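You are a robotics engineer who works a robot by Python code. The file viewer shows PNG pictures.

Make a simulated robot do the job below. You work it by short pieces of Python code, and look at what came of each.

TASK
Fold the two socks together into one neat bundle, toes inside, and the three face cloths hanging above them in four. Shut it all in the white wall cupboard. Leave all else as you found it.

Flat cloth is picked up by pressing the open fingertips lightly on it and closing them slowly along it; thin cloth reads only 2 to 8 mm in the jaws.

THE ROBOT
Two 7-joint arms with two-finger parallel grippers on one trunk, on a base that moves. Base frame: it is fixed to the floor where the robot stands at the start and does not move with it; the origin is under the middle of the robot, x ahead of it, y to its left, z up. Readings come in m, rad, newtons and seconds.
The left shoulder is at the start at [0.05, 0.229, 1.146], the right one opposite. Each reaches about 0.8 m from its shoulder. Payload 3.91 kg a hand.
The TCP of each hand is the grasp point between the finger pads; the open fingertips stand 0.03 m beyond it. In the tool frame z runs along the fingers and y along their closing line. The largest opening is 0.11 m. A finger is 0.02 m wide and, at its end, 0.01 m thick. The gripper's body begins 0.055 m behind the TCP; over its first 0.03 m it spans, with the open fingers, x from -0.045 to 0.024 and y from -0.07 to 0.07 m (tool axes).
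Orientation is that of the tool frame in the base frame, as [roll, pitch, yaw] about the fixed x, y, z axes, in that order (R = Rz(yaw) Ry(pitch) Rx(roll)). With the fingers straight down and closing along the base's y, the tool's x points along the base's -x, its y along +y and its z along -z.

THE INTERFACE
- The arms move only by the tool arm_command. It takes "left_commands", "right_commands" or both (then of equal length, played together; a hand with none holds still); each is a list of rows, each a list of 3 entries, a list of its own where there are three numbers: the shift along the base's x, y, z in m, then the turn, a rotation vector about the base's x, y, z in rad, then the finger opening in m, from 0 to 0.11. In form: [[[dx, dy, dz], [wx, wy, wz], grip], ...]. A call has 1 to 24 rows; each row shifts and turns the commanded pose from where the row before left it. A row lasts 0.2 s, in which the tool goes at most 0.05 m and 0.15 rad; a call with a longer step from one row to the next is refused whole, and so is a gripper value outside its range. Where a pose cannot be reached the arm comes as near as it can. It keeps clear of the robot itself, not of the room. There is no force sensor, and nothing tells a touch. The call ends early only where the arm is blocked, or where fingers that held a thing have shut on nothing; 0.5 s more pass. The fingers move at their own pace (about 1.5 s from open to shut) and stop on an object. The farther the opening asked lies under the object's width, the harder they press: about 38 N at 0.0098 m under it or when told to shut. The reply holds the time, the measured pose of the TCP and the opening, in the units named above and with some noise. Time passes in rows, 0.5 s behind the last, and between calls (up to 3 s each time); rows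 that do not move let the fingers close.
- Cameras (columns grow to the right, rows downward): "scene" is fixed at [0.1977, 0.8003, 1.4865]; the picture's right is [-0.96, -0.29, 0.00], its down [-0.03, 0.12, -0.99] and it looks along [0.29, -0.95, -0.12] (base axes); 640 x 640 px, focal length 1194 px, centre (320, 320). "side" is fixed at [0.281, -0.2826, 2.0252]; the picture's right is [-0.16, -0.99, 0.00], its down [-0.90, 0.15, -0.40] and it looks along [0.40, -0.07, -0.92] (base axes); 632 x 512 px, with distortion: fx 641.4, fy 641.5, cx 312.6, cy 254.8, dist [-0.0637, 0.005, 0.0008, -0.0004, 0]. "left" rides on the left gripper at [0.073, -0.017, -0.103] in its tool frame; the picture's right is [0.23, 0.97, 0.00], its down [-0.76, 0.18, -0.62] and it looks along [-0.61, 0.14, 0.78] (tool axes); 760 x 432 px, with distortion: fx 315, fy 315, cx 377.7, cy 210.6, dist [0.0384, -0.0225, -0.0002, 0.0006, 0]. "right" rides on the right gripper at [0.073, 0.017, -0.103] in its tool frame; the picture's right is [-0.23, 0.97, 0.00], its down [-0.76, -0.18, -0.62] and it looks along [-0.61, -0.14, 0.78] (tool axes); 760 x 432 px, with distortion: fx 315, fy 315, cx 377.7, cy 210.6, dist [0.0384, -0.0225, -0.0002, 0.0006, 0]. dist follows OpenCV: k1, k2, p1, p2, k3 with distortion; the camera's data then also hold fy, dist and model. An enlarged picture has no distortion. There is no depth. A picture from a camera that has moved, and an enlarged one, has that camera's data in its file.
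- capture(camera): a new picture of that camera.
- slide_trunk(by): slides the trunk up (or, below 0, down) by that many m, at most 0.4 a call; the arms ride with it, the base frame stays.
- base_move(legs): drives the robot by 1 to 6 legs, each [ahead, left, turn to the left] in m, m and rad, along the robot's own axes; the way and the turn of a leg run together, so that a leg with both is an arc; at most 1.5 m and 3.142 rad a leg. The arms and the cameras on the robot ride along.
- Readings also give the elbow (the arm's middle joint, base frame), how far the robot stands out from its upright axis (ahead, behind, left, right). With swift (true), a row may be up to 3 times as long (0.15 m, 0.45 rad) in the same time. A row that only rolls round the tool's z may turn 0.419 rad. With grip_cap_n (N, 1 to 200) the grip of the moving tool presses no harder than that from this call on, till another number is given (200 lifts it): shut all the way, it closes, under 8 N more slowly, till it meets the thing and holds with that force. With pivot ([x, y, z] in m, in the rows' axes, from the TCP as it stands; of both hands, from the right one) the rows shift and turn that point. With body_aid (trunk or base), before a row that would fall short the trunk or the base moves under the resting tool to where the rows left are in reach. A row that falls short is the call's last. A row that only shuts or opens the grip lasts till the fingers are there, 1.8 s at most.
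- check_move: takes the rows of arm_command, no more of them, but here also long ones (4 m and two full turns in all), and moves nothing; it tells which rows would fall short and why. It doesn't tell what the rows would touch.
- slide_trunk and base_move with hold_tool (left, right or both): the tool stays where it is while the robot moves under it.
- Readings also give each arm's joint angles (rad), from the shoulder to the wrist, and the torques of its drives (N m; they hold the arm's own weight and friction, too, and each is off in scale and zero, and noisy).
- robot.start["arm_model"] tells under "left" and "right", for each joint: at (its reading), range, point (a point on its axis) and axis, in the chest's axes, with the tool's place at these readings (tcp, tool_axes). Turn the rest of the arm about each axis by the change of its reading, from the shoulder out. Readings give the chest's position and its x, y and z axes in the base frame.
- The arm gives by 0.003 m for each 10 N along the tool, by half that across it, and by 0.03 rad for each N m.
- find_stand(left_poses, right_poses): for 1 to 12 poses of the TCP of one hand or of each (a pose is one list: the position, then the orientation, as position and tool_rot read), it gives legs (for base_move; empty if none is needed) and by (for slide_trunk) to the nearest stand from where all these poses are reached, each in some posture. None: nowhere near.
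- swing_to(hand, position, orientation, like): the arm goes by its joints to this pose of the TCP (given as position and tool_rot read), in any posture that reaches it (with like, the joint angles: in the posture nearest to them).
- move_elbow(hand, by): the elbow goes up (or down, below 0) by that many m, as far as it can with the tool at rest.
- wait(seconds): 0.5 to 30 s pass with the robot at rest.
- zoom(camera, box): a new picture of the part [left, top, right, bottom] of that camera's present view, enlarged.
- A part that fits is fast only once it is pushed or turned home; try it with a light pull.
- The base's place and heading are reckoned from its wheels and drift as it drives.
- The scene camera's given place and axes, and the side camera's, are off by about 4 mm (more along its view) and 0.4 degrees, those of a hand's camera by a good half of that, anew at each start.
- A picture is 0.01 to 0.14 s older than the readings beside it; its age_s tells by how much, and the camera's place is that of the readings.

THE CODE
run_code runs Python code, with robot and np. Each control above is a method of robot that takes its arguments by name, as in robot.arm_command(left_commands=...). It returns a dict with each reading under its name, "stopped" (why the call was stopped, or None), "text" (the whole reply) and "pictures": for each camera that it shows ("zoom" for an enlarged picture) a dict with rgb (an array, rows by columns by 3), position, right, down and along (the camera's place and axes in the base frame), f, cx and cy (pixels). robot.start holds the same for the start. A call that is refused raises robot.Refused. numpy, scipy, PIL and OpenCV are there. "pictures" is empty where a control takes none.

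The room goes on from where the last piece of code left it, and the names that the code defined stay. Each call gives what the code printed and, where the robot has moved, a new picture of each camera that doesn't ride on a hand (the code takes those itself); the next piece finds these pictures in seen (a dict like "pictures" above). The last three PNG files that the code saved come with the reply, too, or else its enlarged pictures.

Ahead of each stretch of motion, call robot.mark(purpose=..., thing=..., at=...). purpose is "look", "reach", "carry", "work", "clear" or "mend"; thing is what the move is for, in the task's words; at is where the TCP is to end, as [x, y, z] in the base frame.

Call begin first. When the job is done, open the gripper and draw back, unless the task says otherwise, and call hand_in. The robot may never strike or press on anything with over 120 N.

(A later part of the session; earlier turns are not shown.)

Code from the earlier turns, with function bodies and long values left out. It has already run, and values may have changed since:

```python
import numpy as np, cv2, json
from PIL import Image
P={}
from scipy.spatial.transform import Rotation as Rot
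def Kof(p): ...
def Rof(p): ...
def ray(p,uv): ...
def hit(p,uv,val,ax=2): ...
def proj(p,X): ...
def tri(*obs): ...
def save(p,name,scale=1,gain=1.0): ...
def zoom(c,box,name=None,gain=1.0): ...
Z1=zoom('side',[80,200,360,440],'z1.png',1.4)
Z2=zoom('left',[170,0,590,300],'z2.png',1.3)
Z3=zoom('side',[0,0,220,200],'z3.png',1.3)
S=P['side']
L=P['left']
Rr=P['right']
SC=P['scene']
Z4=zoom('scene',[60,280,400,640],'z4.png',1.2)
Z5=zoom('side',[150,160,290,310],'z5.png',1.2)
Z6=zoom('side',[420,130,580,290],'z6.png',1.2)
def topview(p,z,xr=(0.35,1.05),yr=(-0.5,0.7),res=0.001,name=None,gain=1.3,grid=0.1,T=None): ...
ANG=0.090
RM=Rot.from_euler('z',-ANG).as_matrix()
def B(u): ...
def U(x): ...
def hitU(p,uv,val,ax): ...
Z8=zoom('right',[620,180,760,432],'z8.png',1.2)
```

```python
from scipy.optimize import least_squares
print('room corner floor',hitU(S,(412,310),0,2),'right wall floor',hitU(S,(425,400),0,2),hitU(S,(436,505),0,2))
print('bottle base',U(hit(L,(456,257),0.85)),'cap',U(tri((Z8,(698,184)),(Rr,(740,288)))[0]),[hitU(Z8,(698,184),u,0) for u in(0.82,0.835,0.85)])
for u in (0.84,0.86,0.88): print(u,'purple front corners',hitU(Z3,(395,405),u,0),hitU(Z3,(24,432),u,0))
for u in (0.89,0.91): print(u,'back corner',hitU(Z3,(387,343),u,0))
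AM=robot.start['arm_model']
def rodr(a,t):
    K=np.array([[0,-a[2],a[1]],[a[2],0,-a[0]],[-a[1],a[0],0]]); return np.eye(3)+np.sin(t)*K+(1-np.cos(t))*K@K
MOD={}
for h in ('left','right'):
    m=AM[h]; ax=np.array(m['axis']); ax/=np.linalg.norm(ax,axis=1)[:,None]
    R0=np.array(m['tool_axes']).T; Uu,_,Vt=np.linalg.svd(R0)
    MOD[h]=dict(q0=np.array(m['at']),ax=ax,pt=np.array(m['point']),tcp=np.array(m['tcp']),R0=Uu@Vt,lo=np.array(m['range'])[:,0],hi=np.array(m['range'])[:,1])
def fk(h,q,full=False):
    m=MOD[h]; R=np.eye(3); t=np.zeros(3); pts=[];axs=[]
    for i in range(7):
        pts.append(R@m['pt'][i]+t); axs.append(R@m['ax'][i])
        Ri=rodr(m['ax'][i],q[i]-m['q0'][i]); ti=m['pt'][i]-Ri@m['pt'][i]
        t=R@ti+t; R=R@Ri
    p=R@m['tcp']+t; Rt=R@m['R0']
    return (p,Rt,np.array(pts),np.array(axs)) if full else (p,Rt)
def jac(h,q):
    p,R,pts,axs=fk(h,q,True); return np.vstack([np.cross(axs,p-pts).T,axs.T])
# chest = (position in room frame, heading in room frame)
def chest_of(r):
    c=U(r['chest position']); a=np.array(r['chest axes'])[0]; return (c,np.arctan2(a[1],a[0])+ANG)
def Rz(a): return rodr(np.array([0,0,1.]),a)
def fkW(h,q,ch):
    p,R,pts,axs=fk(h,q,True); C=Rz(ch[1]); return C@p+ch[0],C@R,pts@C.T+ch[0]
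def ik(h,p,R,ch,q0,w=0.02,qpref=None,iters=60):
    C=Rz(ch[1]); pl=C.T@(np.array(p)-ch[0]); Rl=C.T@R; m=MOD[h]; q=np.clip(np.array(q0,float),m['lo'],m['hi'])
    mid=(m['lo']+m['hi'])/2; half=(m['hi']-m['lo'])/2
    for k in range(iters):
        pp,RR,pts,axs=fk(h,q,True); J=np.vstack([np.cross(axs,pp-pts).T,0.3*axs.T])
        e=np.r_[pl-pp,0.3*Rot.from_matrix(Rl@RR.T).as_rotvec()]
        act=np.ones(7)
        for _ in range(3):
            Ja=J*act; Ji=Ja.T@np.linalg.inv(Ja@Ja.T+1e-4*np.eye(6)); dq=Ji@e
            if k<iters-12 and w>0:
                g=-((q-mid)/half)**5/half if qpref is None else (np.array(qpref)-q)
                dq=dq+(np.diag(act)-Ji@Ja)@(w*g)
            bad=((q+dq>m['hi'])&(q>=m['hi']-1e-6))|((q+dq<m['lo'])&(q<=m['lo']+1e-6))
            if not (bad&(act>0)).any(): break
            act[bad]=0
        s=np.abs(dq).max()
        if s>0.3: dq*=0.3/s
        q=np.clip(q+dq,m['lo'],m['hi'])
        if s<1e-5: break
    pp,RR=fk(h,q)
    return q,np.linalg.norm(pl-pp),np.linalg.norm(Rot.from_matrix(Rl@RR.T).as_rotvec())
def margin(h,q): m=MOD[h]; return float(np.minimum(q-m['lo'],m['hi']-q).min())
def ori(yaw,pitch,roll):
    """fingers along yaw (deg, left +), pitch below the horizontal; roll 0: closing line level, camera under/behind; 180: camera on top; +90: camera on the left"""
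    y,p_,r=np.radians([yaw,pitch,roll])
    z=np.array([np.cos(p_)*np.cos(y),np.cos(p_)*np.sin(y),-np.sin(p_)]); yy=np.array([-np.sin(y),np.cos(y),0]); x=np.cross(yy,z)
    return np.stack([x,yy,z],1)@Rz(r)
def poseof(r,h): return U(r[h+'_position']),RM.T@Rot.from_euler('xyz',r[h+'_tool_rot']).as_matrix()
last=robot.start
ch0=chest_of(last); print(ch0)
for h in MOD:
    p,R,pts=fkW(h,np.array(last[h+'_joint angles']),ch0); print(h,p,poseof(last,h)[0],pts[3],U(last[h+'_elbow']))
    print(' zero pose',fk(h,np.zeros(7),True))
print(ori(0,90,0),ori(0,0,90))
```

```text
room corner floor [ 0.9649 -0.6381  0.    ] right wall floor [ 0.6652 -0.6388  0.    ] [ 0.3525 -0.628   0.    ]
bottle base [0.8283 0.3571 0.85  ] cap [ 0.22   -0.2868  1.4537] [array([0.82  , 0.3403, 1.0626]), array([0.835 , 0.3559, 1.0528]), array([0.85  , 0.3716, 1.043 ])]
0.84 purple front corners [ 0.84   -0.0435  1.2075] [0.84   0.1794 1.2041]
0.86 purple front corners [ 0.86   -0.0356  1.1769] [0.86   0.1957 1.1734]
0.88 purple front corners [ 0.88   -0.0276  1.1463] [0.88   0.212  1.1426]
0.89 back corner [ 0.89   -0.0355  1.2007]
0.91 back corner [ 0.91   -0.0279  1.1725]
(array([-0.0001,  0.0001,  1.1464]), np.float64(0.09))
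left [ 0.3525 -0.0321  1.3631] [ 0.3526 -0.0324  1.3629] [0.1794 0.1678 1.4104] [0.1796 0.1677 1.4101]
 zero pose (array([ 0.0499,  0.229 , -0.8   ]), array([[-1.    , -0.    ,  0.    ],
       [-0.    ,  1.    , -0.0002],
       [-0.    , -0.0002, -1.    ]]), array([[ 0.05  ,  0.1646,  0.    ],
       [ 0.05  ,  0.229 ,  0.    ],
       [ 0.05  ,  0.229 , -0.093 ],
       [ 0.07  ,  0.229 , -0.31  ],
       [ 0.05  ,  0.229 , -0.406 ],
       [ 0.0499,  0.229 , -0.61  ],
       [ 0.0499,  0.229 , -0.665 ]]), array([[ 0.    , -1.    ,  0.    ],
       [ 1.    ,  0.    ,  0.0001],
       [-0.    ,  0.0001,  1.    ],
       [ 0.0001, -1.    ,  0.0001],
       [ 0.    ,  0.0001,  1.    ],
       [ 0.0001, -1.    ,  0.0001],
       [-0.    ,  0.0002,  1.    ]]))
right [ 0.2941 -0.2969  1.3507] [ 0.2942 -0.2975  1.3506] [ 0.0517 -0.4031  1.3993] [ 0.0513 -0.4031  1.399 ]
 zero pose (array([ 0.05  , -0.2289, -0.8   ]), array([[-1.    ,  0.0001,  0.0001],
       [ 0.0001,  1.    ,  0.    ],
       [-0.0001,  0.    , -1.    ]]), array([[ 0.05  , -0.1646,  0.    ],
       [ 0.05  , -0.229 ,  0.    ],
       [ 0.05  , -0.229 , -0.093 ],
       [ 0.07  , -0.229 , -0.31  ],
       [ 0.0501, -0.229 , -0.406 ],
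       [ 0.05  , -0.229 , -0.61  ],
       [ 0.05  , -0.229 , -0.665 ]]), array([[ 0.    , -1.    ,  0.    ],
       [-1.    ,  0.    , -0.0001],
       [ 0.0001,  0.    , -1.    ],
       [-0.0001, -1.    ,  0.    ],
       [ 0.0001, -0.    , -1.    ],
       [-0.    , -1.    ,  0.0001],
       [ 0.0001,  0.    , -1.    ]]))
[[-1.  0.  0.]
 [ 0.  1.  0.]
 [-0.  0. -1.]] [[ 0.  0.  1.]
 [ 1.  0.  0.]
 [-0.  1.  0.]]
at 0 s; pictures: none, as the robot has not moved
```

```python
ZT=0.845
HINGE=np.array([0.690,-0.556]); 
def doorT(p,phi):
    p=np.array(p,float); c,s=np.cos(np.radians(phi)),np.sin(np.radians(phi)); d=p[...,:2]-HINGE
    o=p.copy(); o[...,0]=HINGE[0]+c*d[...,0]-s*d[...,1]; o[...,1]=HINGE[1]+s*d[...,0]+c*d[...,1]; return o
def sdbox(P_,lo,hi):
    lo=np.array(lo);hi=np.array(hi); d=np.abs(P_-(lo+hi)/2)-(hi-lo)/2
    return np.linalg.norm(np.maximum(d,0),axis=1)+np.minimum(d.max(1),0)
BOX={'dresser':([0.499,-0.333,0],[0.96,0.467,ZT]),'knobs':([0.475,-0.333,0],[0.6,0.467,0.77]),
 'cbot':([0.694,-0.562,1.087],[0.962,-0.107,1.105]),'ctop':([0.694,-0.562,1.337],[0.962,-0.107,1.355]),
 'cleft':([0.694,-0.125,1.087],[0.962,-0.107,1.355]),'cright':([0.694,-0.562,1.087],[0.962,-0.544,1.355]),
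 'rwall':([-2,-1,0],[1,-0.632,3]),'bwall':([0.96,-1,0],[2,3,3]),'bottle':([0.80,0.32,ZT],[0.87,0.39,1.065]),'rail':([0.868,-0.075,1.288],[0.892,0.9,1.312])}
def handpts(h,w):
    s=-1 if h=='left' else 1; G=[]
    for sy in(-1,1):
        for z,t in((0.026,0.01),(0.01,0.01),(-0.01,0.015),(-0.03,0.018),(-0.05,0.02)):
            for x in(-0.006,0.006): G.append([x,sy*(w/2+t-0.004),z,0.004,0]); G.append([x,sy*(w/2+0.004),z,0.004,0])
    for x in(-0.04,-0.01,0.019):
        for y in np.linspace(-0.065,0.065,7):
            for z in(-0.06,-0.08): G.append([x,y,z,0.005,1])
    for x in(-0.03,0.02):
        for y in(-0.035,0,0.035):
            for z in(-0.1,-0.115): G.append([x,y,z,0.015,1])
    G.append([0.078,s*0.017,-0.11,0.028,2]); G.append([0,0,-0.145,0.04,1]); G.append([0,0,-0.19,0.052,1])
    return np.array(G)
def bodypts(h,q,ch,w):
    p,R,pts=fkW(h,q,ch); G=handpts(h,w); P_=[G[:,:3]@R.T+p]; r=[G[:,3]]; k=[G[:,4]]
    for a,b,r0,r1,kk in((pts[1],pts[3],0.065,0.06,4),(pts[3],pts[5],0.058,0.042,3)):
        t=np.linspace(0,1,8)[:,None]; P_.append(a+(b-a)*t); r.append(r0+(r1-r0)*t[:,0]); k.append(np.full(8,kk))
    return np.vstack(P_),np.concatenate(r),np.concatenate(k)
KN=['finger','body','cam','fore','upper']
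def clear(h,q,ch,w=0.05,phi=0,skip=(),nofinger=False):
    P_,r,k=bodypts(h,q,ch,w); best=(9,'')
    if nofinger: m=k>0; P_,r,k=P_[m],r[m],k[m]
    for n,(lo,hi) in list(BOX.items())+[('door',([0.6745,-0.561,1.087],[0.693,-0.107,1.352])),('handle',([0.63,-0.148,1.125],[0.675,-0.133,1.265]))]:
        if n in skip: continue
        d=sdbox(doorT(P_,-phi) if n in('door','handle') else P_,lo,hi)-r; i=d.argmin()
        if d[i]<best[0]: best=(round(float(d[i]),3),n+':'+KN[int(k[i])])
    # own trunk (rough)
    Pl=(P_-ch[0])@Rz(ch[1]); m=k<4
    d=sdbox(Pl[m],[-0.12,-0.14,-1],[0.14,0.14,0.12])-r[m]; i=d.argmin()
    if d[i]<best[0]: best=(round(float(d[i]),3),'trunk:'+KN[int(k[m][i])])
    return best
def armdist(ql,qr,ch,wl=0.05,wr=0.05):
    A,ra,ka=bodypts('left',ql,ch,wl);Bq,rb,kb=bodypts('right',qr,ch,wr)
    d=np.linalg.norm(A[:,None]-Bq[None],axis=2)-ra[:,None]-rb[None]; i,j=np.unravel_index(d.argmin(),d.shape)
    return round(float(d[i,j]),3),KN[int(ka[i])]+'-'+KN[int(kb[j])]
rng=np.random.default_rng(0)
def sols(h,p,R,ch,n=30,w=0.03):
    m=MOD[h]; out=[]
    for i in range(n):
        q,e,er=ik(h,p,R,ch,m['lo']+(m['hi']-m['lo'])*rng.uniform(0.1,0.9,7),w=w,iters=70)
        if e<1e-3 and er<5e-3 and all(np.abs(q-o).max()>0.35 for o in out): out.append(q)
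    return out
print('handle bar',U([0.6215,-0.1965,1.195]))
BAR=np.array([0.6365,-0.1400,1.195])
import time
t0=time.time()
for roll in (0,180):
  for pitch in (0,20):
    psi=lambda phi: -10+phi*0.1
    def pose(phi):
        R=ori(psi(phi),pitch,roll); return doorT(BAR,phi)-R[:,2]*0.008,R
    for q in sols('right',*pose(0),ch0,n=14):
        q0=q.copy(); res=[]
        for phi in np.arange(0,81,5):
            q,e,er=ik('right',*pose(phi),ch0,q,w=0.0,iters=15); res.append((e,margin('right',q),clear('right',q,ch0,0.012,phi,skip=('handle',))))
        print(roll,pitch,q0.round(2),'->',q.round(2),'err',round(max(r[0] for r in res),3),'marg',round(min(r[1] for r in res),2),min(r[2] for r in res),fkW('right',q0,ch0)[2][3].round(2),fkW('right',q,ch0)[2][3].round(2))
print(time.time()-t0)
```

```text
handle bar [ 0.6366 -0.1398  1.195 ]
0 0 [ 0.91  0.27 -0.51  1.88  2.79  1.34 -2.46] -> [ 0.42  0.29  0.48  2.51  2.86  1.39 -3.  ] err 0.172 marg 0.0 (-0.017, 'door:body') [ 0.32 -0.27  0.98] [ 0.21 -0.31  0.88]
0 0 [ 2.11  0.62 -2.08  1.88 -2.83  1.37 -1.28] -> [ 2.15  2.57 -1.39  2.4  -1.67  0.69 -3.  ] err 0.089 marg 0.0 (-0.013, 'door:finger') [ 0.32 -0.37  1.27] [-0.12 -0.43  1.01]
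0 0 [-0.98  2.55  0.99  1.88  0.34 -1.35  1.92] -> [ 0.36  0.67  1.59  2.21  1.36 -1.9  -0.32] err 0.089 marg 0.0 (-0.013, 'door:finger') [ 0.31 -0.36  1.29] [ 0.17 -0.42  0.93]
0 0 [ 0.78 -0.06 -0.23  1.88 -0.5  -1.19  0.33] -> [ 0.48  0.67  1.57  2.21  1.3  -1.99 -0.35] err 0.089 marg 0.0 (-0.013, 'door:finger') [ 0.3  -0.18  0.94] [ 0.2  -0.42  0.94]
0 0 [ 2.2   0.57 -2.2   1.88  0.36 -1.34  1.95] -> [ 2.96  2.5  -1.45  2.21  1.57 -1.46 -0.28] err 0.089 marg 0.0 (-0.013, 'door:finger') [ 0.31 -0.36  1.3 ] [ 0.04 -0.43  0.91]
0 20 [ 2.23  0.6  -2.06  1.77 -2.31  1.22 -1.51] -> [ 2.97  2.19 -1.47  2.23 -1.65  1.87 -3.  ] err 0.045 marg 0.0 (-0.01, 'door:finger') [ 0.3  -0.36  1.3 ] [ 0.06 -0.49  0.99]
0 20 [ 0.99 -0.07 -0.2   1.77 -0.35 -1.62  0.27] -> [ 2.45  0.29  1.27  2.14 -1.4  -1.99 -2.27] err 0.078 marg 0.0 (-0.013, 'door:body') [ 0.34 -0.17  0.99] [ 0.26 -0.31  1.38]
0 20 [ 2.1   0.64 -1.88  1.77  0.76 -1.31  1.54] -> [ 2.47  2.33 -1.27  2.14  1.67 -1.48 -0.11] err 0.044 marg 0.0 (-0.005, 'door:finger') [ 0.31 -0.37  1.27] [-0.04 -0.47  0.99]
0 20 [ 1.01  0.   -0.26  1.77  2.85  1.64 -2.8 ] -> [ 0.67  0.43  0.32  2.51  2.86  2.01 -3.  ] err 0.177 marg 0.0 (-0.021, 'door:body') [ 0.34 -0.19  1.  ] [ 0.27 -0.34  0.94]
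0 20 [ 1.46  0.58 -1.04  1.77 -2.77  1.61 -2.06] -> [ 2.79  2.18 -1.38  2.23 -1.64  1.75 -3.  ] err 0.045 marg 0.0 (-0.01, 'door:finger') [ 0.35 -0.36  1.13] [ 0.04 -0.49  1.  ]
0 20 [-0.88  2.56  1.05  1.77  0.84 -1.21  1.64] -> [ 0.1   0.89  1.58  2.14  1.39 -2.   -0.13] err 0.045 marg 0.0 (-0.005, 'door:finger') [ 0.3  -0.36  1.31] [ 0.11 -0.47  0.97]
0 20 [ 1.57  0.63 -1.19  1.77  0.45 -1.57  1.17] -> [ 1.99  2.46 -1.17  2.14  1.9  -1.1  -0.2 ] err 0.044 marg 0.0 (-0.005, 'door:finger') [ 0.35 -0.37  1.15] [-0.12 -0.45  1.06]
180 0 [-1.06  2.52  1.09  1.88  0.3  -1.37 -1.3 ] -> [-1.15  0.55  1.85  2.37  1.59 -0.51 -3.  ] err 0.089 marg 0.0 (-0.013, 'door:finger') [ 0.32 -0.37  1.27] [-0.15 -0.42  1.05]
180 0 [ 2.09  0.62 -2.07  1.88 -2.84  1.37  1.85] -> [ 2.96  2.5  -1.45  2.21 -1.57  1.46 -0.28] err 0.089 marg 0.0 (-0.013, 'door:finger') [ 0.32 -0.37  1.27] [ 0.04 -0.43  0.91]
180 0 [ 1.94  0.68 -1.86  1.88  0.23 -1.41 -1.43] -> [ 2.15  2.57 -1.39  2.4   1.47 -0.69 -3.  ] err 0.089 marg 0.0 (-0.013, 'door:finger') [ 0.32 -0.38  1.23] [-0.12 -0.43  1.01]
180 0 [ 1.2   0.57 -0.94  1.88 -0.13 -1.44 -2.06] -> [ 2.15  2.57 -1.39  2.4   1.47 -0.69 -3.  ] err 0.089 marg 0.0 (-0.013, 'door:finger') [ 0.34 -0.35  1.06] [-0.12 -0.43  1.01]
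180 0 [ 0.79 -0.02 -0.26  1.88 -0.49 -1.21 -2.77] -> [-1.15  0.55  1.85  2.37  1.59 -0.51 -3.  ] err 0.089 marg 0.0 (-0.013, 'door:finger') [ 0.3  -0.19  0.94] [-0.15 -0.42  1.05]
180 0 [ 0.77 -0.14 -0.17  1.88  2.61  1.15  0.25] -> [ 2.7   0.39  1.41  2.21  1.84  1.99 -2.48] err 0.098 marg 0.0 (-0.013, 'door:finger') [ 0.29 -0.16  0.94] [ 0.2  -0.35  1.4 ]
180 20 [ 0.98 -0.12 -0.16  1.77  2.75  1.6   0.22] -> [ 2.45  0.29  1.27  2.14  1.74  1.99 -2.27] err 0.078 marg 0.0 (-0.013, 'door:finger') [ 0.33 -0.16  0.99] [ 0.26 -0.31  1.38]
180 20 [ 1.49  0.6  -1.08  1.77 -2.75  1.6   1.11] -> [ 1.98  2.47 -1.17  2.14 -1.24  1.1  -0.2 ] err 0.045 marg 0.0 (-0.005, 'door:finger') [ 0.35 -0.36  1.13] [-0.12 -0.45  1.06]
180 20 [ 1.79  0.67 -1.48  1.77 -2.55  1.47  1.34] -> [ 2.22  2.39 -1.21  2.14 -1.37  1.29 -0.14] err 0.045 marg 0.0 (-0.005, 'door:finger') [ 0.33 -0.38  1.2 ] [-0.08 -0.46  1.02]
180 20 [ 2.27  0.58 -2.1   1.77  0.85 -1.2  -1.49] -> [ 2.82  2.19 -1.41  2.23  1.5  -1.77 -3.  ] err 0.045 marg 0.0 (-0.01, 'door:finger') [ 0.3  -0.36  1.31] [ 0.04 -0.49  0.99]
1.4780285358428955
at 0 s; pictures: none, as the robot has not moved
```

```python
print('knobs',U(tri((S,(244,436)),(L,(312,64)),(Rr,(463,98)))[0]),U(tri((S,(263,465)),(L,(339,20)),(Rr,(429,43)))[0]),U(tri((L,(481,121)),(Rr,(659,69)))[0]))
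OFF=np.zeros(3)
def tv(p,z=ZT+0.003,ur=(0.45,1.0),vr=(-0.4,0.3),res=0.0007,name=None,gain=1.5,grid=0.05):
    return topview(p,z,ur,vr,res,name,gain,grid,T=B)
def mask(im):
    a=cv2.GaussianBlur(im,(5,5),0).astype(int); return ((a[...,2]-a[...,0])>12)
ims=[topview(p,ZT+0.003,(0.45,1.0),(-0.4,0.3),0.001,None,1.0,0,T=B) for p in (S,L)]
def outline(m,seed,ur=1.0,vr=0.3,res=0.001,eps=2.5):
    n,lab=cv2.connectedComponents(m.astype(np.uint8)); k=lab[int((ur-seed[0])/res),int((vr-seed[1])/res)]
    c=max(cv2.findContours((lab==k).astype(np.uint8),cv2.RETR_EXTERNAL,cv2.CHAIN_APPROX_NONE)[0],key=len)
    a=cv2.approxPolyDP(c,eps,True)[:,0]; return np.stack([ur-a[:,1]*res,vr-a[:,0]*res],1)
print('A side',outline(mask(ims[0]),(0.65,0.0)).round(3).tolist())
print('A left',outline(mask(ims[1]),(0.65,0.0)).round(3).tolist())
print('B side',outline(mask(ims[0]),(0.65,-0.19)).round(3).tolist())
tv(S,name='t1.png');tv(L,name='t2.png')
ch1=(np.array([0.15,0.04,1.06]),0.0)
for nm,h,p,R in [('cuffB','right',[0.872,-0.203,0.872],ori(22,40,180)),('cuffA','right',[0.868,-0.003,0.872],ori(24,40,180)),('toeB','left',[0.575,-0.115,0.876],ori(51,90,180)),('toeB2','left',[0.575,-0.115,0.876],ori(51,90,0))]:
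    for q in sols(h,p,R,ch1,n=20): print(nm,q.round(2),round(margin(h,q),2),clear(h,q,ch1,0.045,nofinger=True),fkW(h,q,ch1)[2][3].round(2))
```

```text
knobs [ 0.4898 -0.1337  0.7364] [ 0.4889 -0.1321  0.1374] [0.4868 0.272  0.7412]
A side [[0.915, -0.005], [0.898, 0.053], [0.858, 0.04], [0.838, 0.038], [0.762, 0.013], [0.74, 0.011], [0.727, 0.015], [0.709, 0.014], [0.695, 0.02], [0.594, 0.102], [0.578, 0.103], [0.552, 0.113], [0.545, 0.089], [0.524, 0.08], [0.547, 0.034], [0.646, -0.048], [0.679, -0.07], [0.702, -0.08], [0.722, -0.082], [0.763, -0.073], [0.776, -0.063]]
A left [[0.912, -0.02], [0.898, 0.024], [0.898, 0.041], [0.893, 0.046], [0.76, 0.008], [0.734, 0.006], [0.693, 0.014], [0.592, 0.096], [0.577, 0.097], [0.551, 0.107], [0.545, 0.086], [0.538, 0.079], [0.523, 0.074], [0.537, 0.051], [0.542, 0.033], [0.663, -0.066], [0.702, -0.085], [0.729, -0.085], [0.857, -0.046]]
B side [[0.769, -0.262], [0.769, -0.181], [0.742, -0.184], [0.696, -0.173], [0.601, -0.084], [0.582, -0.081], [0.56, -0.069], [0.556, -0.07], [0.554, -0.084], [0.547, -0.094], [0.527, -0.1], [0.539, -0.124], [0.544, -0.145], [0.616, -0.215], [0.672, -0.261], [0.694, -0.272], [0.712, -0.274], [0.762, -0.267]]
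cuffB [ 0.93  0.24 -0.17  1.07  0.6  -1.15  2.79] 0.22 (0.008, 'dresser:upper') [ 0.45 -0.26  0.89]
cuffB [ 1.84 -0.23  2.42  1.07 -1.2  -0.78  1.53] 0.14 (0.005, 'door:fore') [ 0.5  -0.13  1.13]
cuffB [ 0.94  0.28 -0.24  1.07 -2.49  1.12 -0.32] 0.37 (0.011, 'dresser:upper') [ 0.45 -0.27  0.9 ]
cuffB [ 1.2  -0.34  1.07  1.07  2.8   1.24 -1.07] 0.06 (0.03, 'dresser:body') [ 0.48 -0.1   0.96]
cuffB [ 1.08  0.52 -0.78  1.07 -2.13  0.91 -0.1 ] 0.73 (0.03, 'dresser:body') [ 0.45 -0.33  0.94]
cuffB [ 1.12 -0.29  0.88  1.07 -0.21 -1.26  2.17] 0.11 (0.03, 'dresser:body') [ 0.48 -0.12  0.94]
cuffB [ 1.87  0.46 -2.53  1.07 -0.44  0.21 -0.47] 0.04 (0.009, 'door:fore') [ 0.47 -0.32  1.13]
cuffB [ 1.42  0.65 -1.51  1.07 -1.71  0.61  0.06] 1.03 (0.03, 'dresser:body') [ 0.46 -0.36  1.02]
cuffB [ 1.76 -0.3   2.23  1.07  2.07  0.87 -1.55] 0.11 (0.011, 'door:fore') [ 0.5  -0.11  1.11]
cuffB [ 1.87  0.47 -2.51  1.07  2.63 -0.21  2.72] 0.06 (0.01, 'door:fore') [ 0.47 -0.32  1.13]
cuffA [ 1.77  0.15 -2.28  1.01  1.56 -0.34 -2.43] 0.29 (0.009, 'door:fore') [ 0.51 -0.22  1.11]
cuffA [ 1.24  0.22 -1.14  1.01 -2.31  0.85  0.36] 0.55 (0.03, 'dresser:body') [ 0.49 -0.24  0.97]
cuffA [ 1.25  0.22 -1.16  1.01  0.84 -0.84 -2.77] 0.23 (0.03, 'dresser:body') [ 0.49 -0.24  0.97]
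cuffA [ 0.94 -0.32  0.11  1.01 -0.01 -1.11  2.8 ] 0.08 (0.016, 'dresser:upper') [ 0.45 -0.09  0.9 ]
cuffA [ 1.47  0.26 -1.63  1.01 -2.03  0.65  0.56] 0.66 (0.03, 'dresser:body') [ 0.5  -0.25  1.03]
cuffA [ 1.01  0.   -0.51  1.01 -2.71  1.04  0.04] 0.15 (0.01, 'dresser:upper') [ 0.47 -0.18  0.91]
toeB [ 1.76 -0.26 -1.81  1.13  1.87 -1.4  -0.91] 0.14 (0.031, 'handle:body') [0.49 0.17 1.11]
toeB [ 1.7  -0.25 -1.72  1.13 -1.38  1.46  2.25] 0.15 (0.031, 'handle:body') [0.49 0.17 1.1 ]
toeB [ 1.37 -0.27 -1.28  1.13  1.25 -1.79 -0.91] 0.13 (0.031, 'handle:body') [0.49 0.17 1.01]
toeB2 [ 1.65 -0.25 -1.66  1.13 -1.45  1.51 -0.88] 0.16 (0.031, 'handle:body') [0.49 0.17 1.08]
toeB2 [ 1.22 -0.33 -1.08  1.13  0.98 -1.93  2.16] 0.07 (0.031, 'handle:body') [0.47 0.15 0.97]
toeB2 [ 1.96 -0.33 -2.07  1.13  2.21 -1.22  2.14] 0.07 (0.031, 'handle:body') [0.47 0.15 1.16]
toeB2 [ 1.43 -0.26 -1.36  1.13 -1.81  1.73 -0.9 ] 0.14 (0.031, 'handle:body') [0.49 0.17 1.02]
at 0 s; pictures: t1.png, t2.png
```

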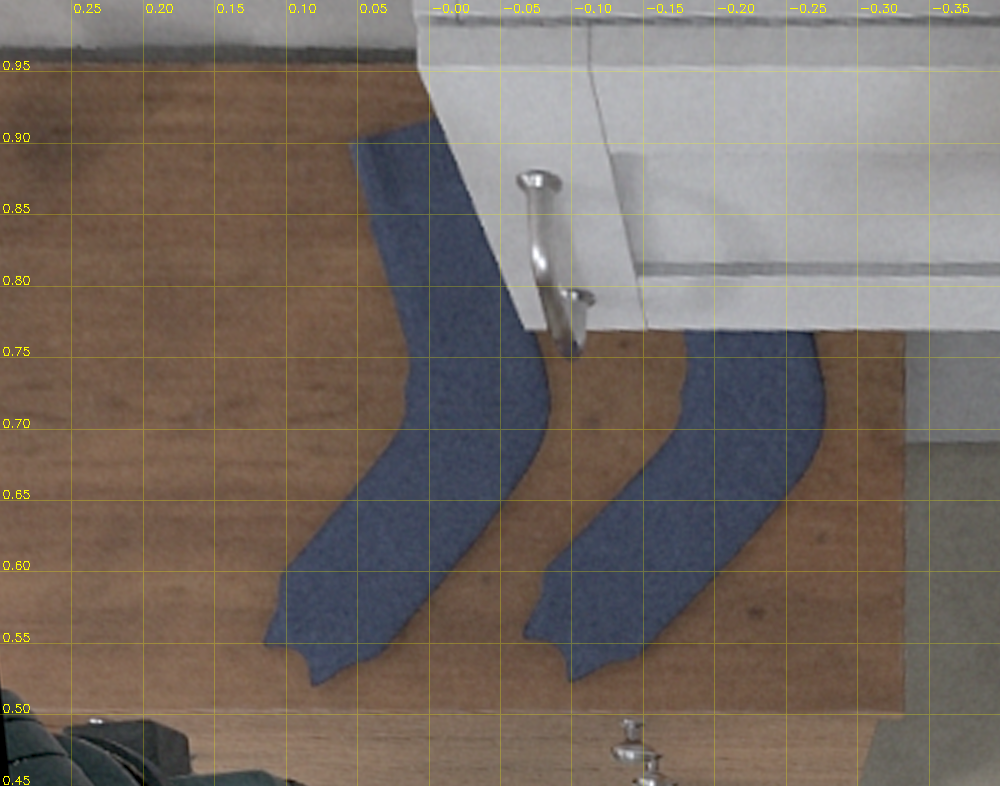

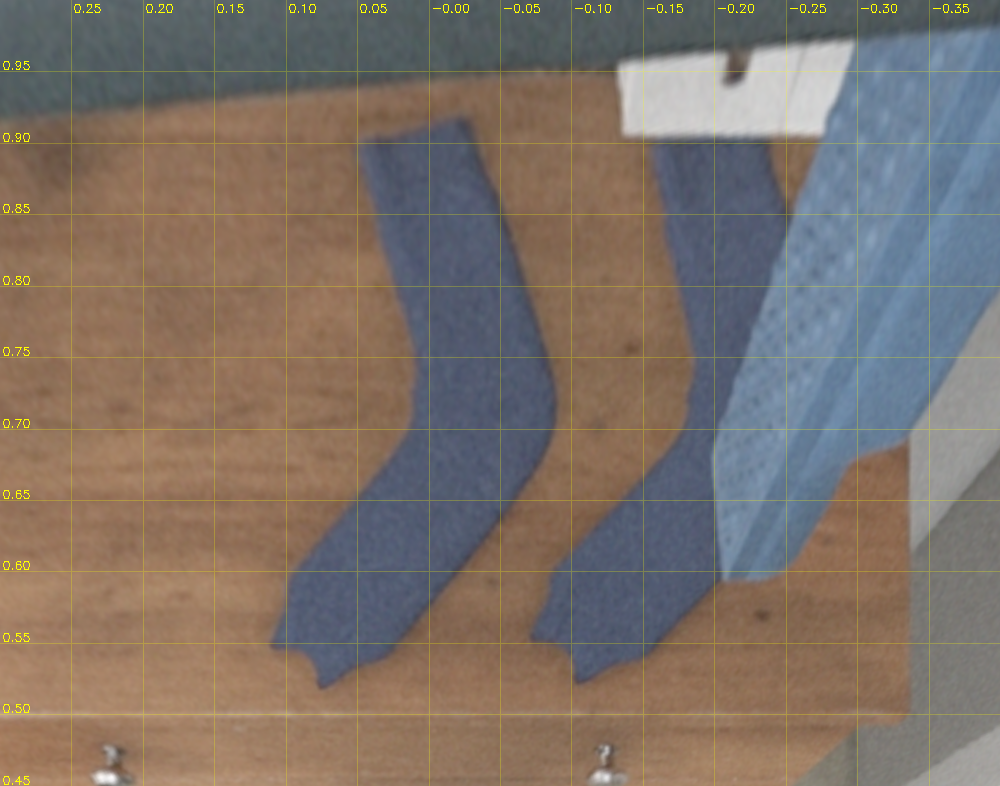

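```python
from scipy.spatial.transform import Slerp
from scipy.interpolate import PchipInterpolator
CMD={}; GR={'left':0.11,'right':0.11}; LOG=[]
def sync(r,hands=('left','right')):
    global last; last=r
    for h in hands: CMD[h]=poseof(r,h)
sync(robot.start)
def Q(h): return np.array(last[h+'_joint angles'])
def CH(): return chest_of(last)
def status(r=None):
    r=r or last
    print('t',r['time'],'stopped',r['stopped'],'chest',chest_of(r)[0].round(3),round(chest_of(r)[1],3))
    for h in('left','right'):
        p,R=poseof(r,h); e=Rot.from_matrix(CMD[h][1]@R.T).as_rotvec()
        print(' ',h,p.round(4),'cmd-meas',(CMD[h][0]-p).round(4),e.round(3),'w',r[h+'_gripper_width'],'q',np.round(r[h+'_joint angles'],2),'elb',U(r[h+'_elbow']).round(2),'tau',r[h+'_joint torques'])
def mark(purpose,thing,at): robot.mark(purpose=purpose,thing=thing,at=[float(x) for x in B(at)])
def path(ways,vmax=0.04,wmax=0.12,smooth=True,minrows=1,ease=True,start=None):
    """ways: {hand:[(p,R,grip),...]} equal lengths, room frame. returns {hand:[(p,R,g) per row]}"""
    hs=list(ways); n=len(ways[hs[0]]); W={}
    for h in hs:
        w=[(CMD[h][0],CMD[h][1],GR[h]) if start is None else start[h]]
        for p,R,g in ways[h]: w.append((w[-1][0] if p is None else np.array(p,float),w[-1][1] if R is None else R,w[-1][2] if g is None else g))
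        W[h]=w
    vm=np.broadcast_to(vmax,n); seg=[]
    for i in range(n):
        seg.append(max(0.3,max(max(np.linalg.norm(W[h][i+1][0]-W[h][i][0])/vm[i],np.linalg.norm(Rot.from_matrix(W[h][i+1][1]@W[h][i][1].T).as_rotvec())/wmax) for h in hs)))
    T=np.r_[0,np.cumsum(seg)]; N=max(minrows,int(np.ceil(T[-1]-1e-6)))
    while True:
        wt=np.ones(N+(1 if ease and N>2 else 0))
        if ease and N>2: wt[0]=wt[-1]=0.5
        ts=np.minimum(np.cumsum(wt)/wt.sum()*T[-1],T[-1]); out={}; ok=True
        for h in hs:
            Pp=np.array([w[0] for w in W[h]])
            ps=PchipInterpolator(T,Pp)(ts) if smooth else np.stack([np.interp(ts,T,Pp[:,k]) for k in range(3)],1)
            Rs=Slerp(T,Rot.from_matrix([w[1] for w in W[h]]))(ts).as_matrix(); gs=np.interp(ts,T,[w[2] for w in W[h]])
            out[h]=list(zip(ps,Rs,gs))
            if np.linalg.norm(np.diff(np.vstack([Pp[:1],ps]),axis=0),axis=1).max()>0.049: ok=False
        if ok: return out
        N+=1
def torows(seq,p,R):
    rows=[]
    for pp,RR,g in seq:
        rows.append([[float(x) for x in B(pp-p)],[float(x) for x in B(Rot.from_matrix(RR@R.T).as_rotvec())],float(np.clip(g,0,0.11))]); p,R=pp,RR
    return rows
PHI=0
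def sim(tr,q0=None,ch=None,skip=(),w=0.01,verbose=True,phi=None):
    ch=ch or CH(); qs={h:(Q(h) if q0 is None or h not in q0 else np.array(q0[h])) for h in('left','right')}; res={h:[] for h in tr}; ad=[]
    N=len(next(iter(tr.values())))
    for i in range(N):
        ph=PHI if phi is None else np.broadcast_to(phi,N)[i]
        for h in tr:
            p,R,g=tr[h][i]; qp=qs[h]; qs[h],e,er=ik(h,p,R,ch,qs[h],w=w,iters=20)
            res[h].append((e+0.1*er,margin(h,qs[h]),clear(h,qs[h],ch,g,ph,skip,nofinger=True)+(i,),np.abs(qs[h]-qp).max()))
        ad.append(armdist(qs['left'],qs['right'],ch)+(i,))
    if verbose:
        for h in tr: print(' sim',h,N,'rows err',round(max(r[0] for r in res[h]),4),'margin',round(min(r[1] for r in res[h]),2),'clear',min(r[2] for r in res[h]),'dq',round(max(r[3] for r in res[h]),2),'q',qs[h].round(2),'elb',fkW(h,qs[h],ch)[2][3].round(2))
        print(' arms',min(ad))
    return qs
def check(tr):
    N=len(next(iter(tr.values()))); idx=list(range(N)) if N<=24 else sorted(set(np.linspace(0,N-1,24).round().astype(int)))
    r=robot.check_move(**{h+'_commands':torows([tr[h][i] for i in idx],*CMD[h]) for h in tr}); print(r['text'][:900]); return r
def run(tr,quiet=False,**kw):
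    global last
    N=len(next(iter(tr.values()))); k=int(np.ceil(N/24)); sz=int(np.ceil(N/k))
    for s in range(0,N,sz):
        r=robot.arm_command(**{h+'_commands':torows(tr[h][s:s+sz],*CMD[h]) for h in tr},**kw); last=r; LOG.append(r if False else {k_:v for k_,v in r.items() if k_!='pictures'})
        for h in tr:
            p,R,g=tr[h][min(s+sz,N)-1]; CMD[h]=(np.array(p),R); GR[h]=g
        bad=r['stopped'] or any(np.linalg.norm(poseof(r,h)[0]-CMD[h][0])>0.012 for h in tr)
        if bad: print('!!',r['text']); status(); raise RuntimeError('stopped/short')
    if not quiet: status()
    return r
def cap(c): return robot.capture(camera=c)['pictures'][c]
def swingsim(h,qa,qb,ch,w=0.11):
    res=[]; ps=[]
    for t in np.linspace(0,1,21):
        q=qa+(qb-qa)*t; res.append(clear(h,q,ch,w,PHI)+(round(t,2),)); ps.append(fkW(h,q,ch)[0])
    ps=np.array(ps); d=ps[-1]-ps[0]; tt=np.clip((ps-ps[0])@d/(d@d),0,1)
    print('  swing clear',min(res),'dev',np.linalg.norm(ps-ps[0]-tt[:,None]*d,axis=1).max().round(3),'box',ps.min(0).round(2),ps.max(0).round(2))
ch1=(np.array([0.15,0.02,1.07]),0.0)
qg,e,_=ik('right',[0.872,-0.203,0.872],ori(20,40,180),ch1,[1.42,0.65,-1.51,1.07,-1.71,0.61,0.06],w=0); print(qg,e)
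for pre in ([0.62,-0.29,0.93],[0.70,-0.27,0.93]):
    q=qg.copy()
    for t in np.linspace(0,1,10): q,e,_=ik('right',np.array([0.872,-0.203,0.872])*(1-t)+np.array(pre)*t,ori(20,40,180),ch1,q,w=0)
    print(pre,q.round(2),fkW('right',q,ch1)[2][3].round(2))
    swingsim('right',Q('right'),q,ch0); swingsim('right',Q('right'),q,ch1)
```

```text
[ 1.4211  0.6164 -1.554   1.0908 -1.8244  0.5914  0.2306] 1.7522851373532664e-10
[0.62, -0.29, 0.93] [ 1.5   1.5  -1.56  2.2  -2.02  0.72  0.54] [ 0.24 -0.52  1.07]
  swing clear (0.038, 'rwall:upper', np.float64(0.8)) dev 0.213 box [ 0.29 -0.49  1.01] [ 0.5  -0.27  1.35]
  swing clear (0.052, 'rwall:upper', np.float64(0.85)) dev 0.213 box [ 0.42 -0.5   0.93] [ 0.62 -0.29  1.27]
[0.7, -0.27, 0.93] [ 1.51  1.24 -1.55  1.93 -2.    0.73  0.53] [ 0.32 -0.5   1.06]
  swing clear (0.039, 'rwall:upper', np.float64(0.65)) dev 0.236 box [ 0.29 -0.5   1.01] [ 0.57 -0.24  1.35]
  swing clear (-0.004, 'door:cam', np.float64(0.9)) dev 0.236 box [ 0.42 -0.51  0.93] [ 0.7  -0.27  1.27]
at 0 s; pictures: none, as the robot has not moved
```

```python
def goto(u,v,head=0.0):
    c,a=CH(); d=np.array([u,v,0])-c*[1,1,0]; th=head-a
    dl=Rz(-a-th/2)@d
    r=robot.base_move(legs=[[float(dl[0]),float(dl[1]),float(th)]]); sync(r); status(); return r
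def trunk(z,**kw):
    r=robot.slide_trunk(by=float(z-CH()[0][2]),**kw); sync(r); status(); return r
mark('reach','right sock',[0.50,-0.02,1.27])
r=goto(0.15,0.04); print(r['text'])
r=trunk(1.05)
for c in('left','right'): P[c+'1']=cap(c); save(P[c+'1'],c+'1.png',gain=1.2)
tv(P['left1'],name='t2.png');
```

```text
t 1.7 stopped None chest [0.149 0.039 1.146] 0.003
  left [ 0.4976 -0.0242  1.3628] cmd-meas [0. 0. 0.] [0. 0. 0.] w 0.11 q [ 2.67 -0.2  -1.98  0.74 -0.39  2.   -2.17] elb [0.34 0.19 1.41] tau [7.66, 4.4, 3.33, -4.75, 0.13, 0.0, -0.05]
  right [ 0.4164 -0.283   1.3502] cmd-meas [0. 0. 0.] [0. 0. 0.] w 0.11 q [ 0.21  2.51  0.41  1.57 -0.52  2.01 -2.78] elb [ 0.16 -0.37  1.4 ] tau [2.96, 2.98, 3.67, -5.34, -0.08, 0.0, -0.01]
time: 1.7
left_position: [0.4934, -0.0688, 1.3628]
left_tool_rot: [-3.138, -0.007, 3.055]
left_gripper_width: 0.11
left_joint angles: [2.669, -0.195, -1.976, 0.738, -0.389, 2.005, -2.166]
left_joint torques: [7.66, 4.4, 3.33, -4.75, 0.13, 0.0, -0.05]
left_elbow: [0.358, 0.1589, 1.41]
right_position: [0.3893, -0.3193, 1.3502]
right_tool_rot: [3.142, -0.005, 3.047]
right_gripper_width: 0.11
right_joint angles: [0.208, 2.508, 0.407, 1.571, -0.517, 2.007, -2.775]
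right_joint torques: [2.96, 2.98, 3.67, -5.34, -0.08, 0.0, -0.01]
right_elbow: [0.1309, -0.381, 1.399]
trunk travel left (down, up): [-0.366, 0.137]
robot x, y, heading: [0.1502, 0.0249, -0.086]
stands out: [0.4, 0.3, 0.3, 0.47]
chest position: [0.1519, 0.0251, 1.1464]
chest axes: [[0.9962, -0.0869, -0.0006], [0.0869, 0.9962, -0.0001], [0.0007, 0.0001, 1.0]]
t 3.4 stopped None chest [0.149 0.039 1.05 ] 0.003
  left [ 0.4973 -0.0241  1.267 ] cmd-meas [0. 0. 0.] [0. 0. 0.] w 0.11 q [ 2.67 -0.2  -1.98  0.74 -0.39  2.   -2.17] elb [0.34 0.19 1.31] tau [7.9, 4.67, 3.2, -4.31, 0.1, -0.09, 0.07]
  right [ 0.416  -0.2828  1.2545] cmd-meas [0. 0. 0.] [0. 0. 0.] w 0.11 q [ 0.21  2.51  0.4   1.57 -0.52  2.01 -2.78] elb [ 0.17 -0.37  1.3 ] tau [3.62, 2.95, 3.03, -4.91, -0.13, -0.1, 0.06]
at 3 s; pictures: scene, side, left1.png, right1.png, t2.png
```

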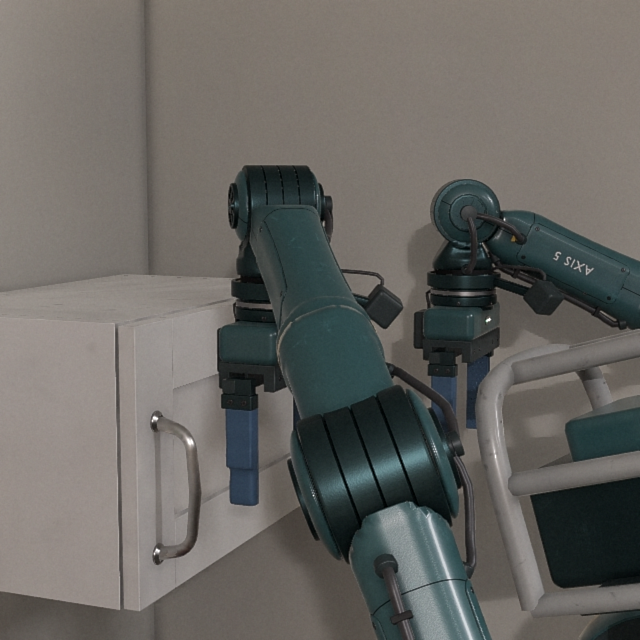

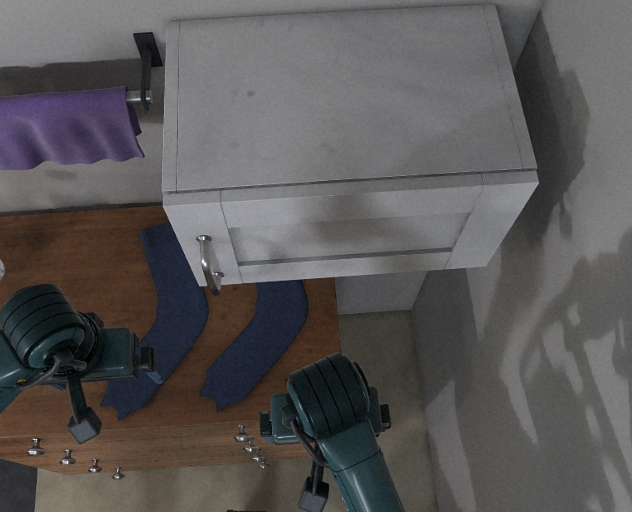

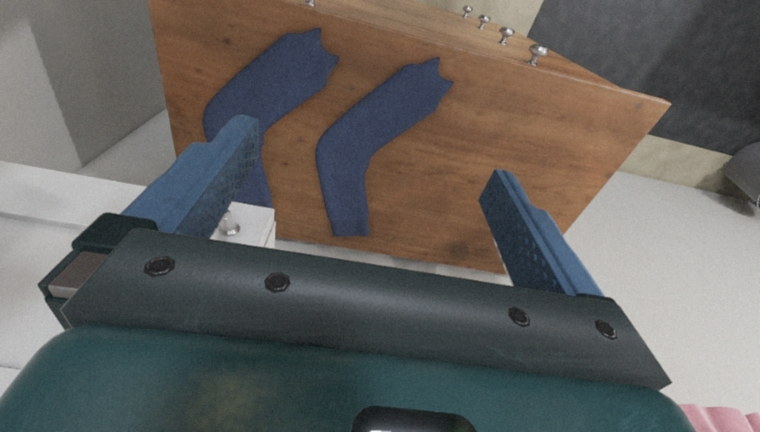

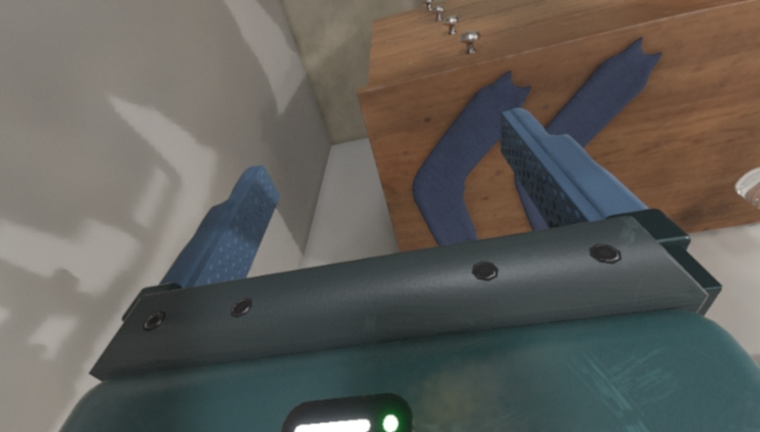

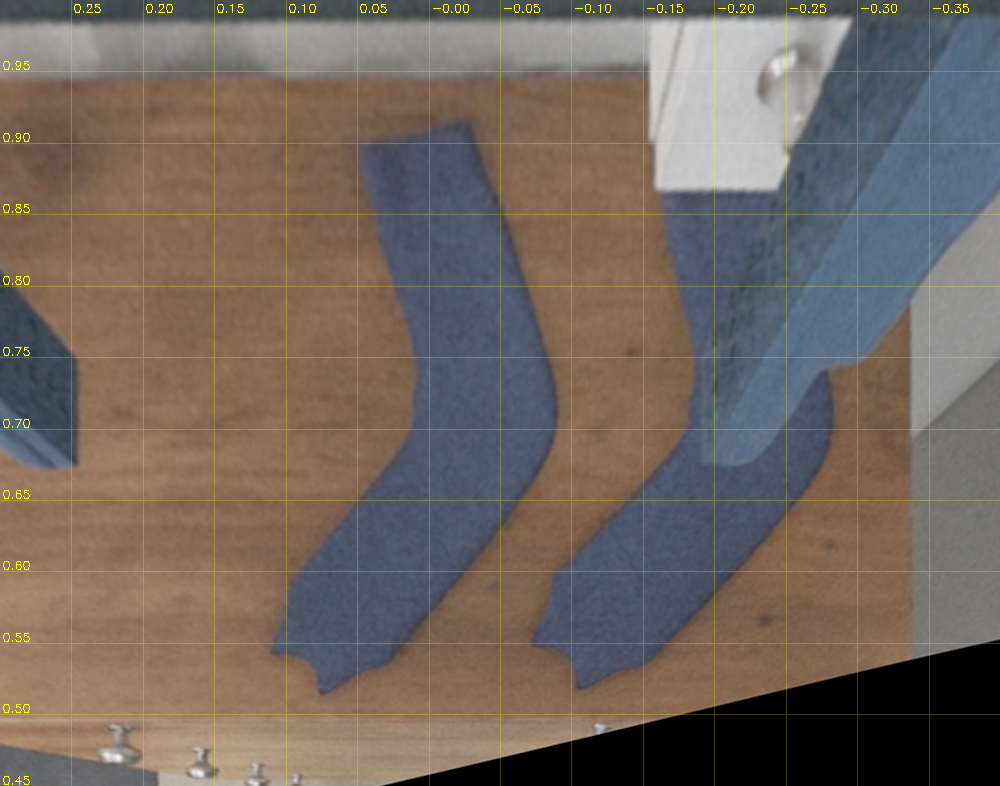

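```python
def handpts(h,w):
    s=-1 if h=='left' else 1; G=[]
    for sy in(-1,1):
        for z,t in((0.026,0.01),(0.01,0.01),(-0.01,0.015),(-0.03,0.018),(-0.05,0.02)):
            for x in(-0.006,0.006): G.append([x,sy*(w/2+t-0.004),z,0.004,0]); G.append([x,sy*(w/2+0.004),z,0.004,0])
    for x in(-0.04,-0.01,0.019):
        for y in np.linspace(-0.065,0.065,7):
            for z in(-0.06,-0.08): G.append([x,y,z,0.005,1])
    for x in(-0.03,0.02):
        for y in(-0.035,0,0.035):
            for z in(-0.1,-0.115): G.append([x,y,z,0.015,1])
    G.append([0.081,s*0.019,-0.113,0.02,2]); G.append([0.055,s*0.012,-0.135,0.01,2]); G.append([0,0,-0.145,0.036,1]); G.append([0,0,-0.19,0.048,1])
    return np.array(G)
ch=CH()
for seed in ([1.42,0.65,-1.51,1.07,-1.71,0.61,0.06],[1.2,0.6,-1.1,1.07,-1.9,0.8,0.0]):
  qg,e,_=ik('right',[0.872,-0.203,0.872],ori(20,40,180),ch,seed,w=0); print('grasp',qg.round(2),e,clear('right',qg,ch,0.045,nofinger=True))
  for pre in ([0.60,-0.30,0.95],[0.62,-0.30,0.97],[0.66,-0.29,0.94]):
    q=qg.copy()
    for t in np.linspace(0,1,10): q,e,_=ik('right',np.array([0.872,-0.203,0.872])*(1-t)+np.array(pre)*t,ori(20,40,180),ch,q,w=0)
    print(pre,q.round(2),fkW('right',q,ch)[2][3].round(2)); swingsim('right',Q('right'),q,ch)
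```

```text
grasp [ 1.44  0.66 -1.53  1.09 -1.76  0.63  0.16] 1.170852966578406e-09 (0.03, 'dresser:body')
[0.6, -0.3, 0.95] [ 1.58  1.62 -1.5   2.21 -1.79  0.8   0.35] [ 0.2  -0.5   1.05]
  swing clear (0.071, 'rwall:upper', np.float64(0.95)) dev 0.185 box [ 0.42 -0.47  0.95] [ 0.6  -0.28  1.25]
[0.62, -0.3, 0.97] [ 1.62  1.55 -1.47  2.14 -1.74  0.85  0.32] [ 0.23 -0.5   1.05]
  swing clear (0.06, 'door:cam', np.float64(1.0)) dev 0.187 box [ 0.42 -0.47  0.97] [ 0.62 -0.28  1.25]
[0.66, -0.29, 0.94] [ 1.55  1.43 -1.51  2.03 -1.84  0.77  0.37] [ 0.27 -0.49  1.05]
  swing clear (0.022, 'door:cam', np.float64(1.0)) dev 0.205 box [ 0.42 -0.48  0.94] [ 0.66 -0.28  1.25]
grasp [ 1.24  0.61 -1.12  1.09 -1.99  0.8   0.08] 1.4003582706328445e-09 (0.03, 'dresser:body')
[0.6, -0.3, 0.95] [ 1.07  1.63 -1.01  2.21 -1.78  0.76  0.35] [ 0.2  -0.5   1.06]
  swing clear (0.072, 'rwall:upper', np.float64(0.95)) dev 0.154 box [ 0.42 -0.45  0.95] [ 0.6  -0.28  1.25]
[0.62, -0.3, 0.97] [ 1.13  1.55 -0.97  2.14 -1.74  0.86  0.32] [ 0.23 -0.5   1.05]
  swing clear (0.06, 'door:cam', np.float64(1.0)) dev 0.156 box [ 0.42 -0.45  0.97] [ 0.62 -0.28  1.25]
[0.66, -0.29, 0.94] [ 1.1   1.4  -1.01  2.03 -1.86  0.85  0.34] [ 0.27 -0.49  1.03]
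  swing clear (0.022, 'door:cam', np.float64(1.0)) dev 0.179 box [ 0.42 -0.46  0.94] [ 0.66 -0.28  1.25]
at 3 s; pictures: none, as the robot has not moved
```

```python
def swing(h,p,R,like):
    e=Rot.from_matrix(RM@R).as_euler('xyz')
    r=robot.swing_to(hand=h,position=[float(x) for x in B(p)],orientation=[float(x) for x in e],like=[float(x) for x in like])
    sync(r,(h,)); 
    if np.linalg.norm(CMD[h][0]-np.array(p))<0.004: CMD[h]=(np.array(p,float),R)
    status(); return r
pre=[0.63,-0.27,0.94]; Rr0=ori(18,40,180)
q,e,_=ik('right',pre,Rr0,ch,[1.1,1.25,-1.0,2.1,-1.86,0.85,0.34],w=0); print(q.round(2),e,fkW('right',q,ch)[2][3].round(2)); swingsim('right',Q('right'),q,ch)
ds=[armdist(Q('left'),Q('right')+(q-Q('right'))*t,ch,0.11,0.11) for t in np.linspace(0,1,11)]; print(min(ds))
mark('reach','right sock',pre)
r=swing('right',pre,Rr0,q)
P['r2']=cap('right'); save(P['r2'],'right1.png',gain=1.3); tv(P['r2'],name='t2.png');
```

```text
[ 1.06  1.45 -0.99  2.18 -1.98  0.88  0.53] 3.6584141168475644e-09 [ 0.25 -0.5   1.03]
  swing clear (0.052, 'door:cam', np.float64(1.0)) dev 0.181 box [ 0.42 -0.45  0.94] [ 0.63 -0.27  1.25]
(0.118, 'finger-body')
t 7.7 stopped None chest [0.149 0.039 1.05 ] 0.003
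  left [ 0.4975 -0.0242  1.2666] cmd-meas [-0.0002  0.0001  0.0004] [0. 0. 0.] w 0.11 q [ 2.67 -0.2  -1.98  0.74 -0.39  2.   -2.17] elb [0.34 0.19 1.31] tau [7.76, 4.18, 3.36, -4.16, 0.13, -0.02, 0.01]
  right [ 0.6304 -0.2695  0.9398] cmd-meas [-0.0004 -0.0005  0.0002] [ 0.001 -0.001  0.003] w 0.11 q [ 1.01  1.44 -0.93  2.18 -1.98  0.89  0.53] elb [ 0.25 -0.5   1.03] tau [6.68, 2.64, 8.99, 0.54, -0.34, -0.52, -0.01]
at 8 s; pictures: scene, side, right1.png, t2.png
```

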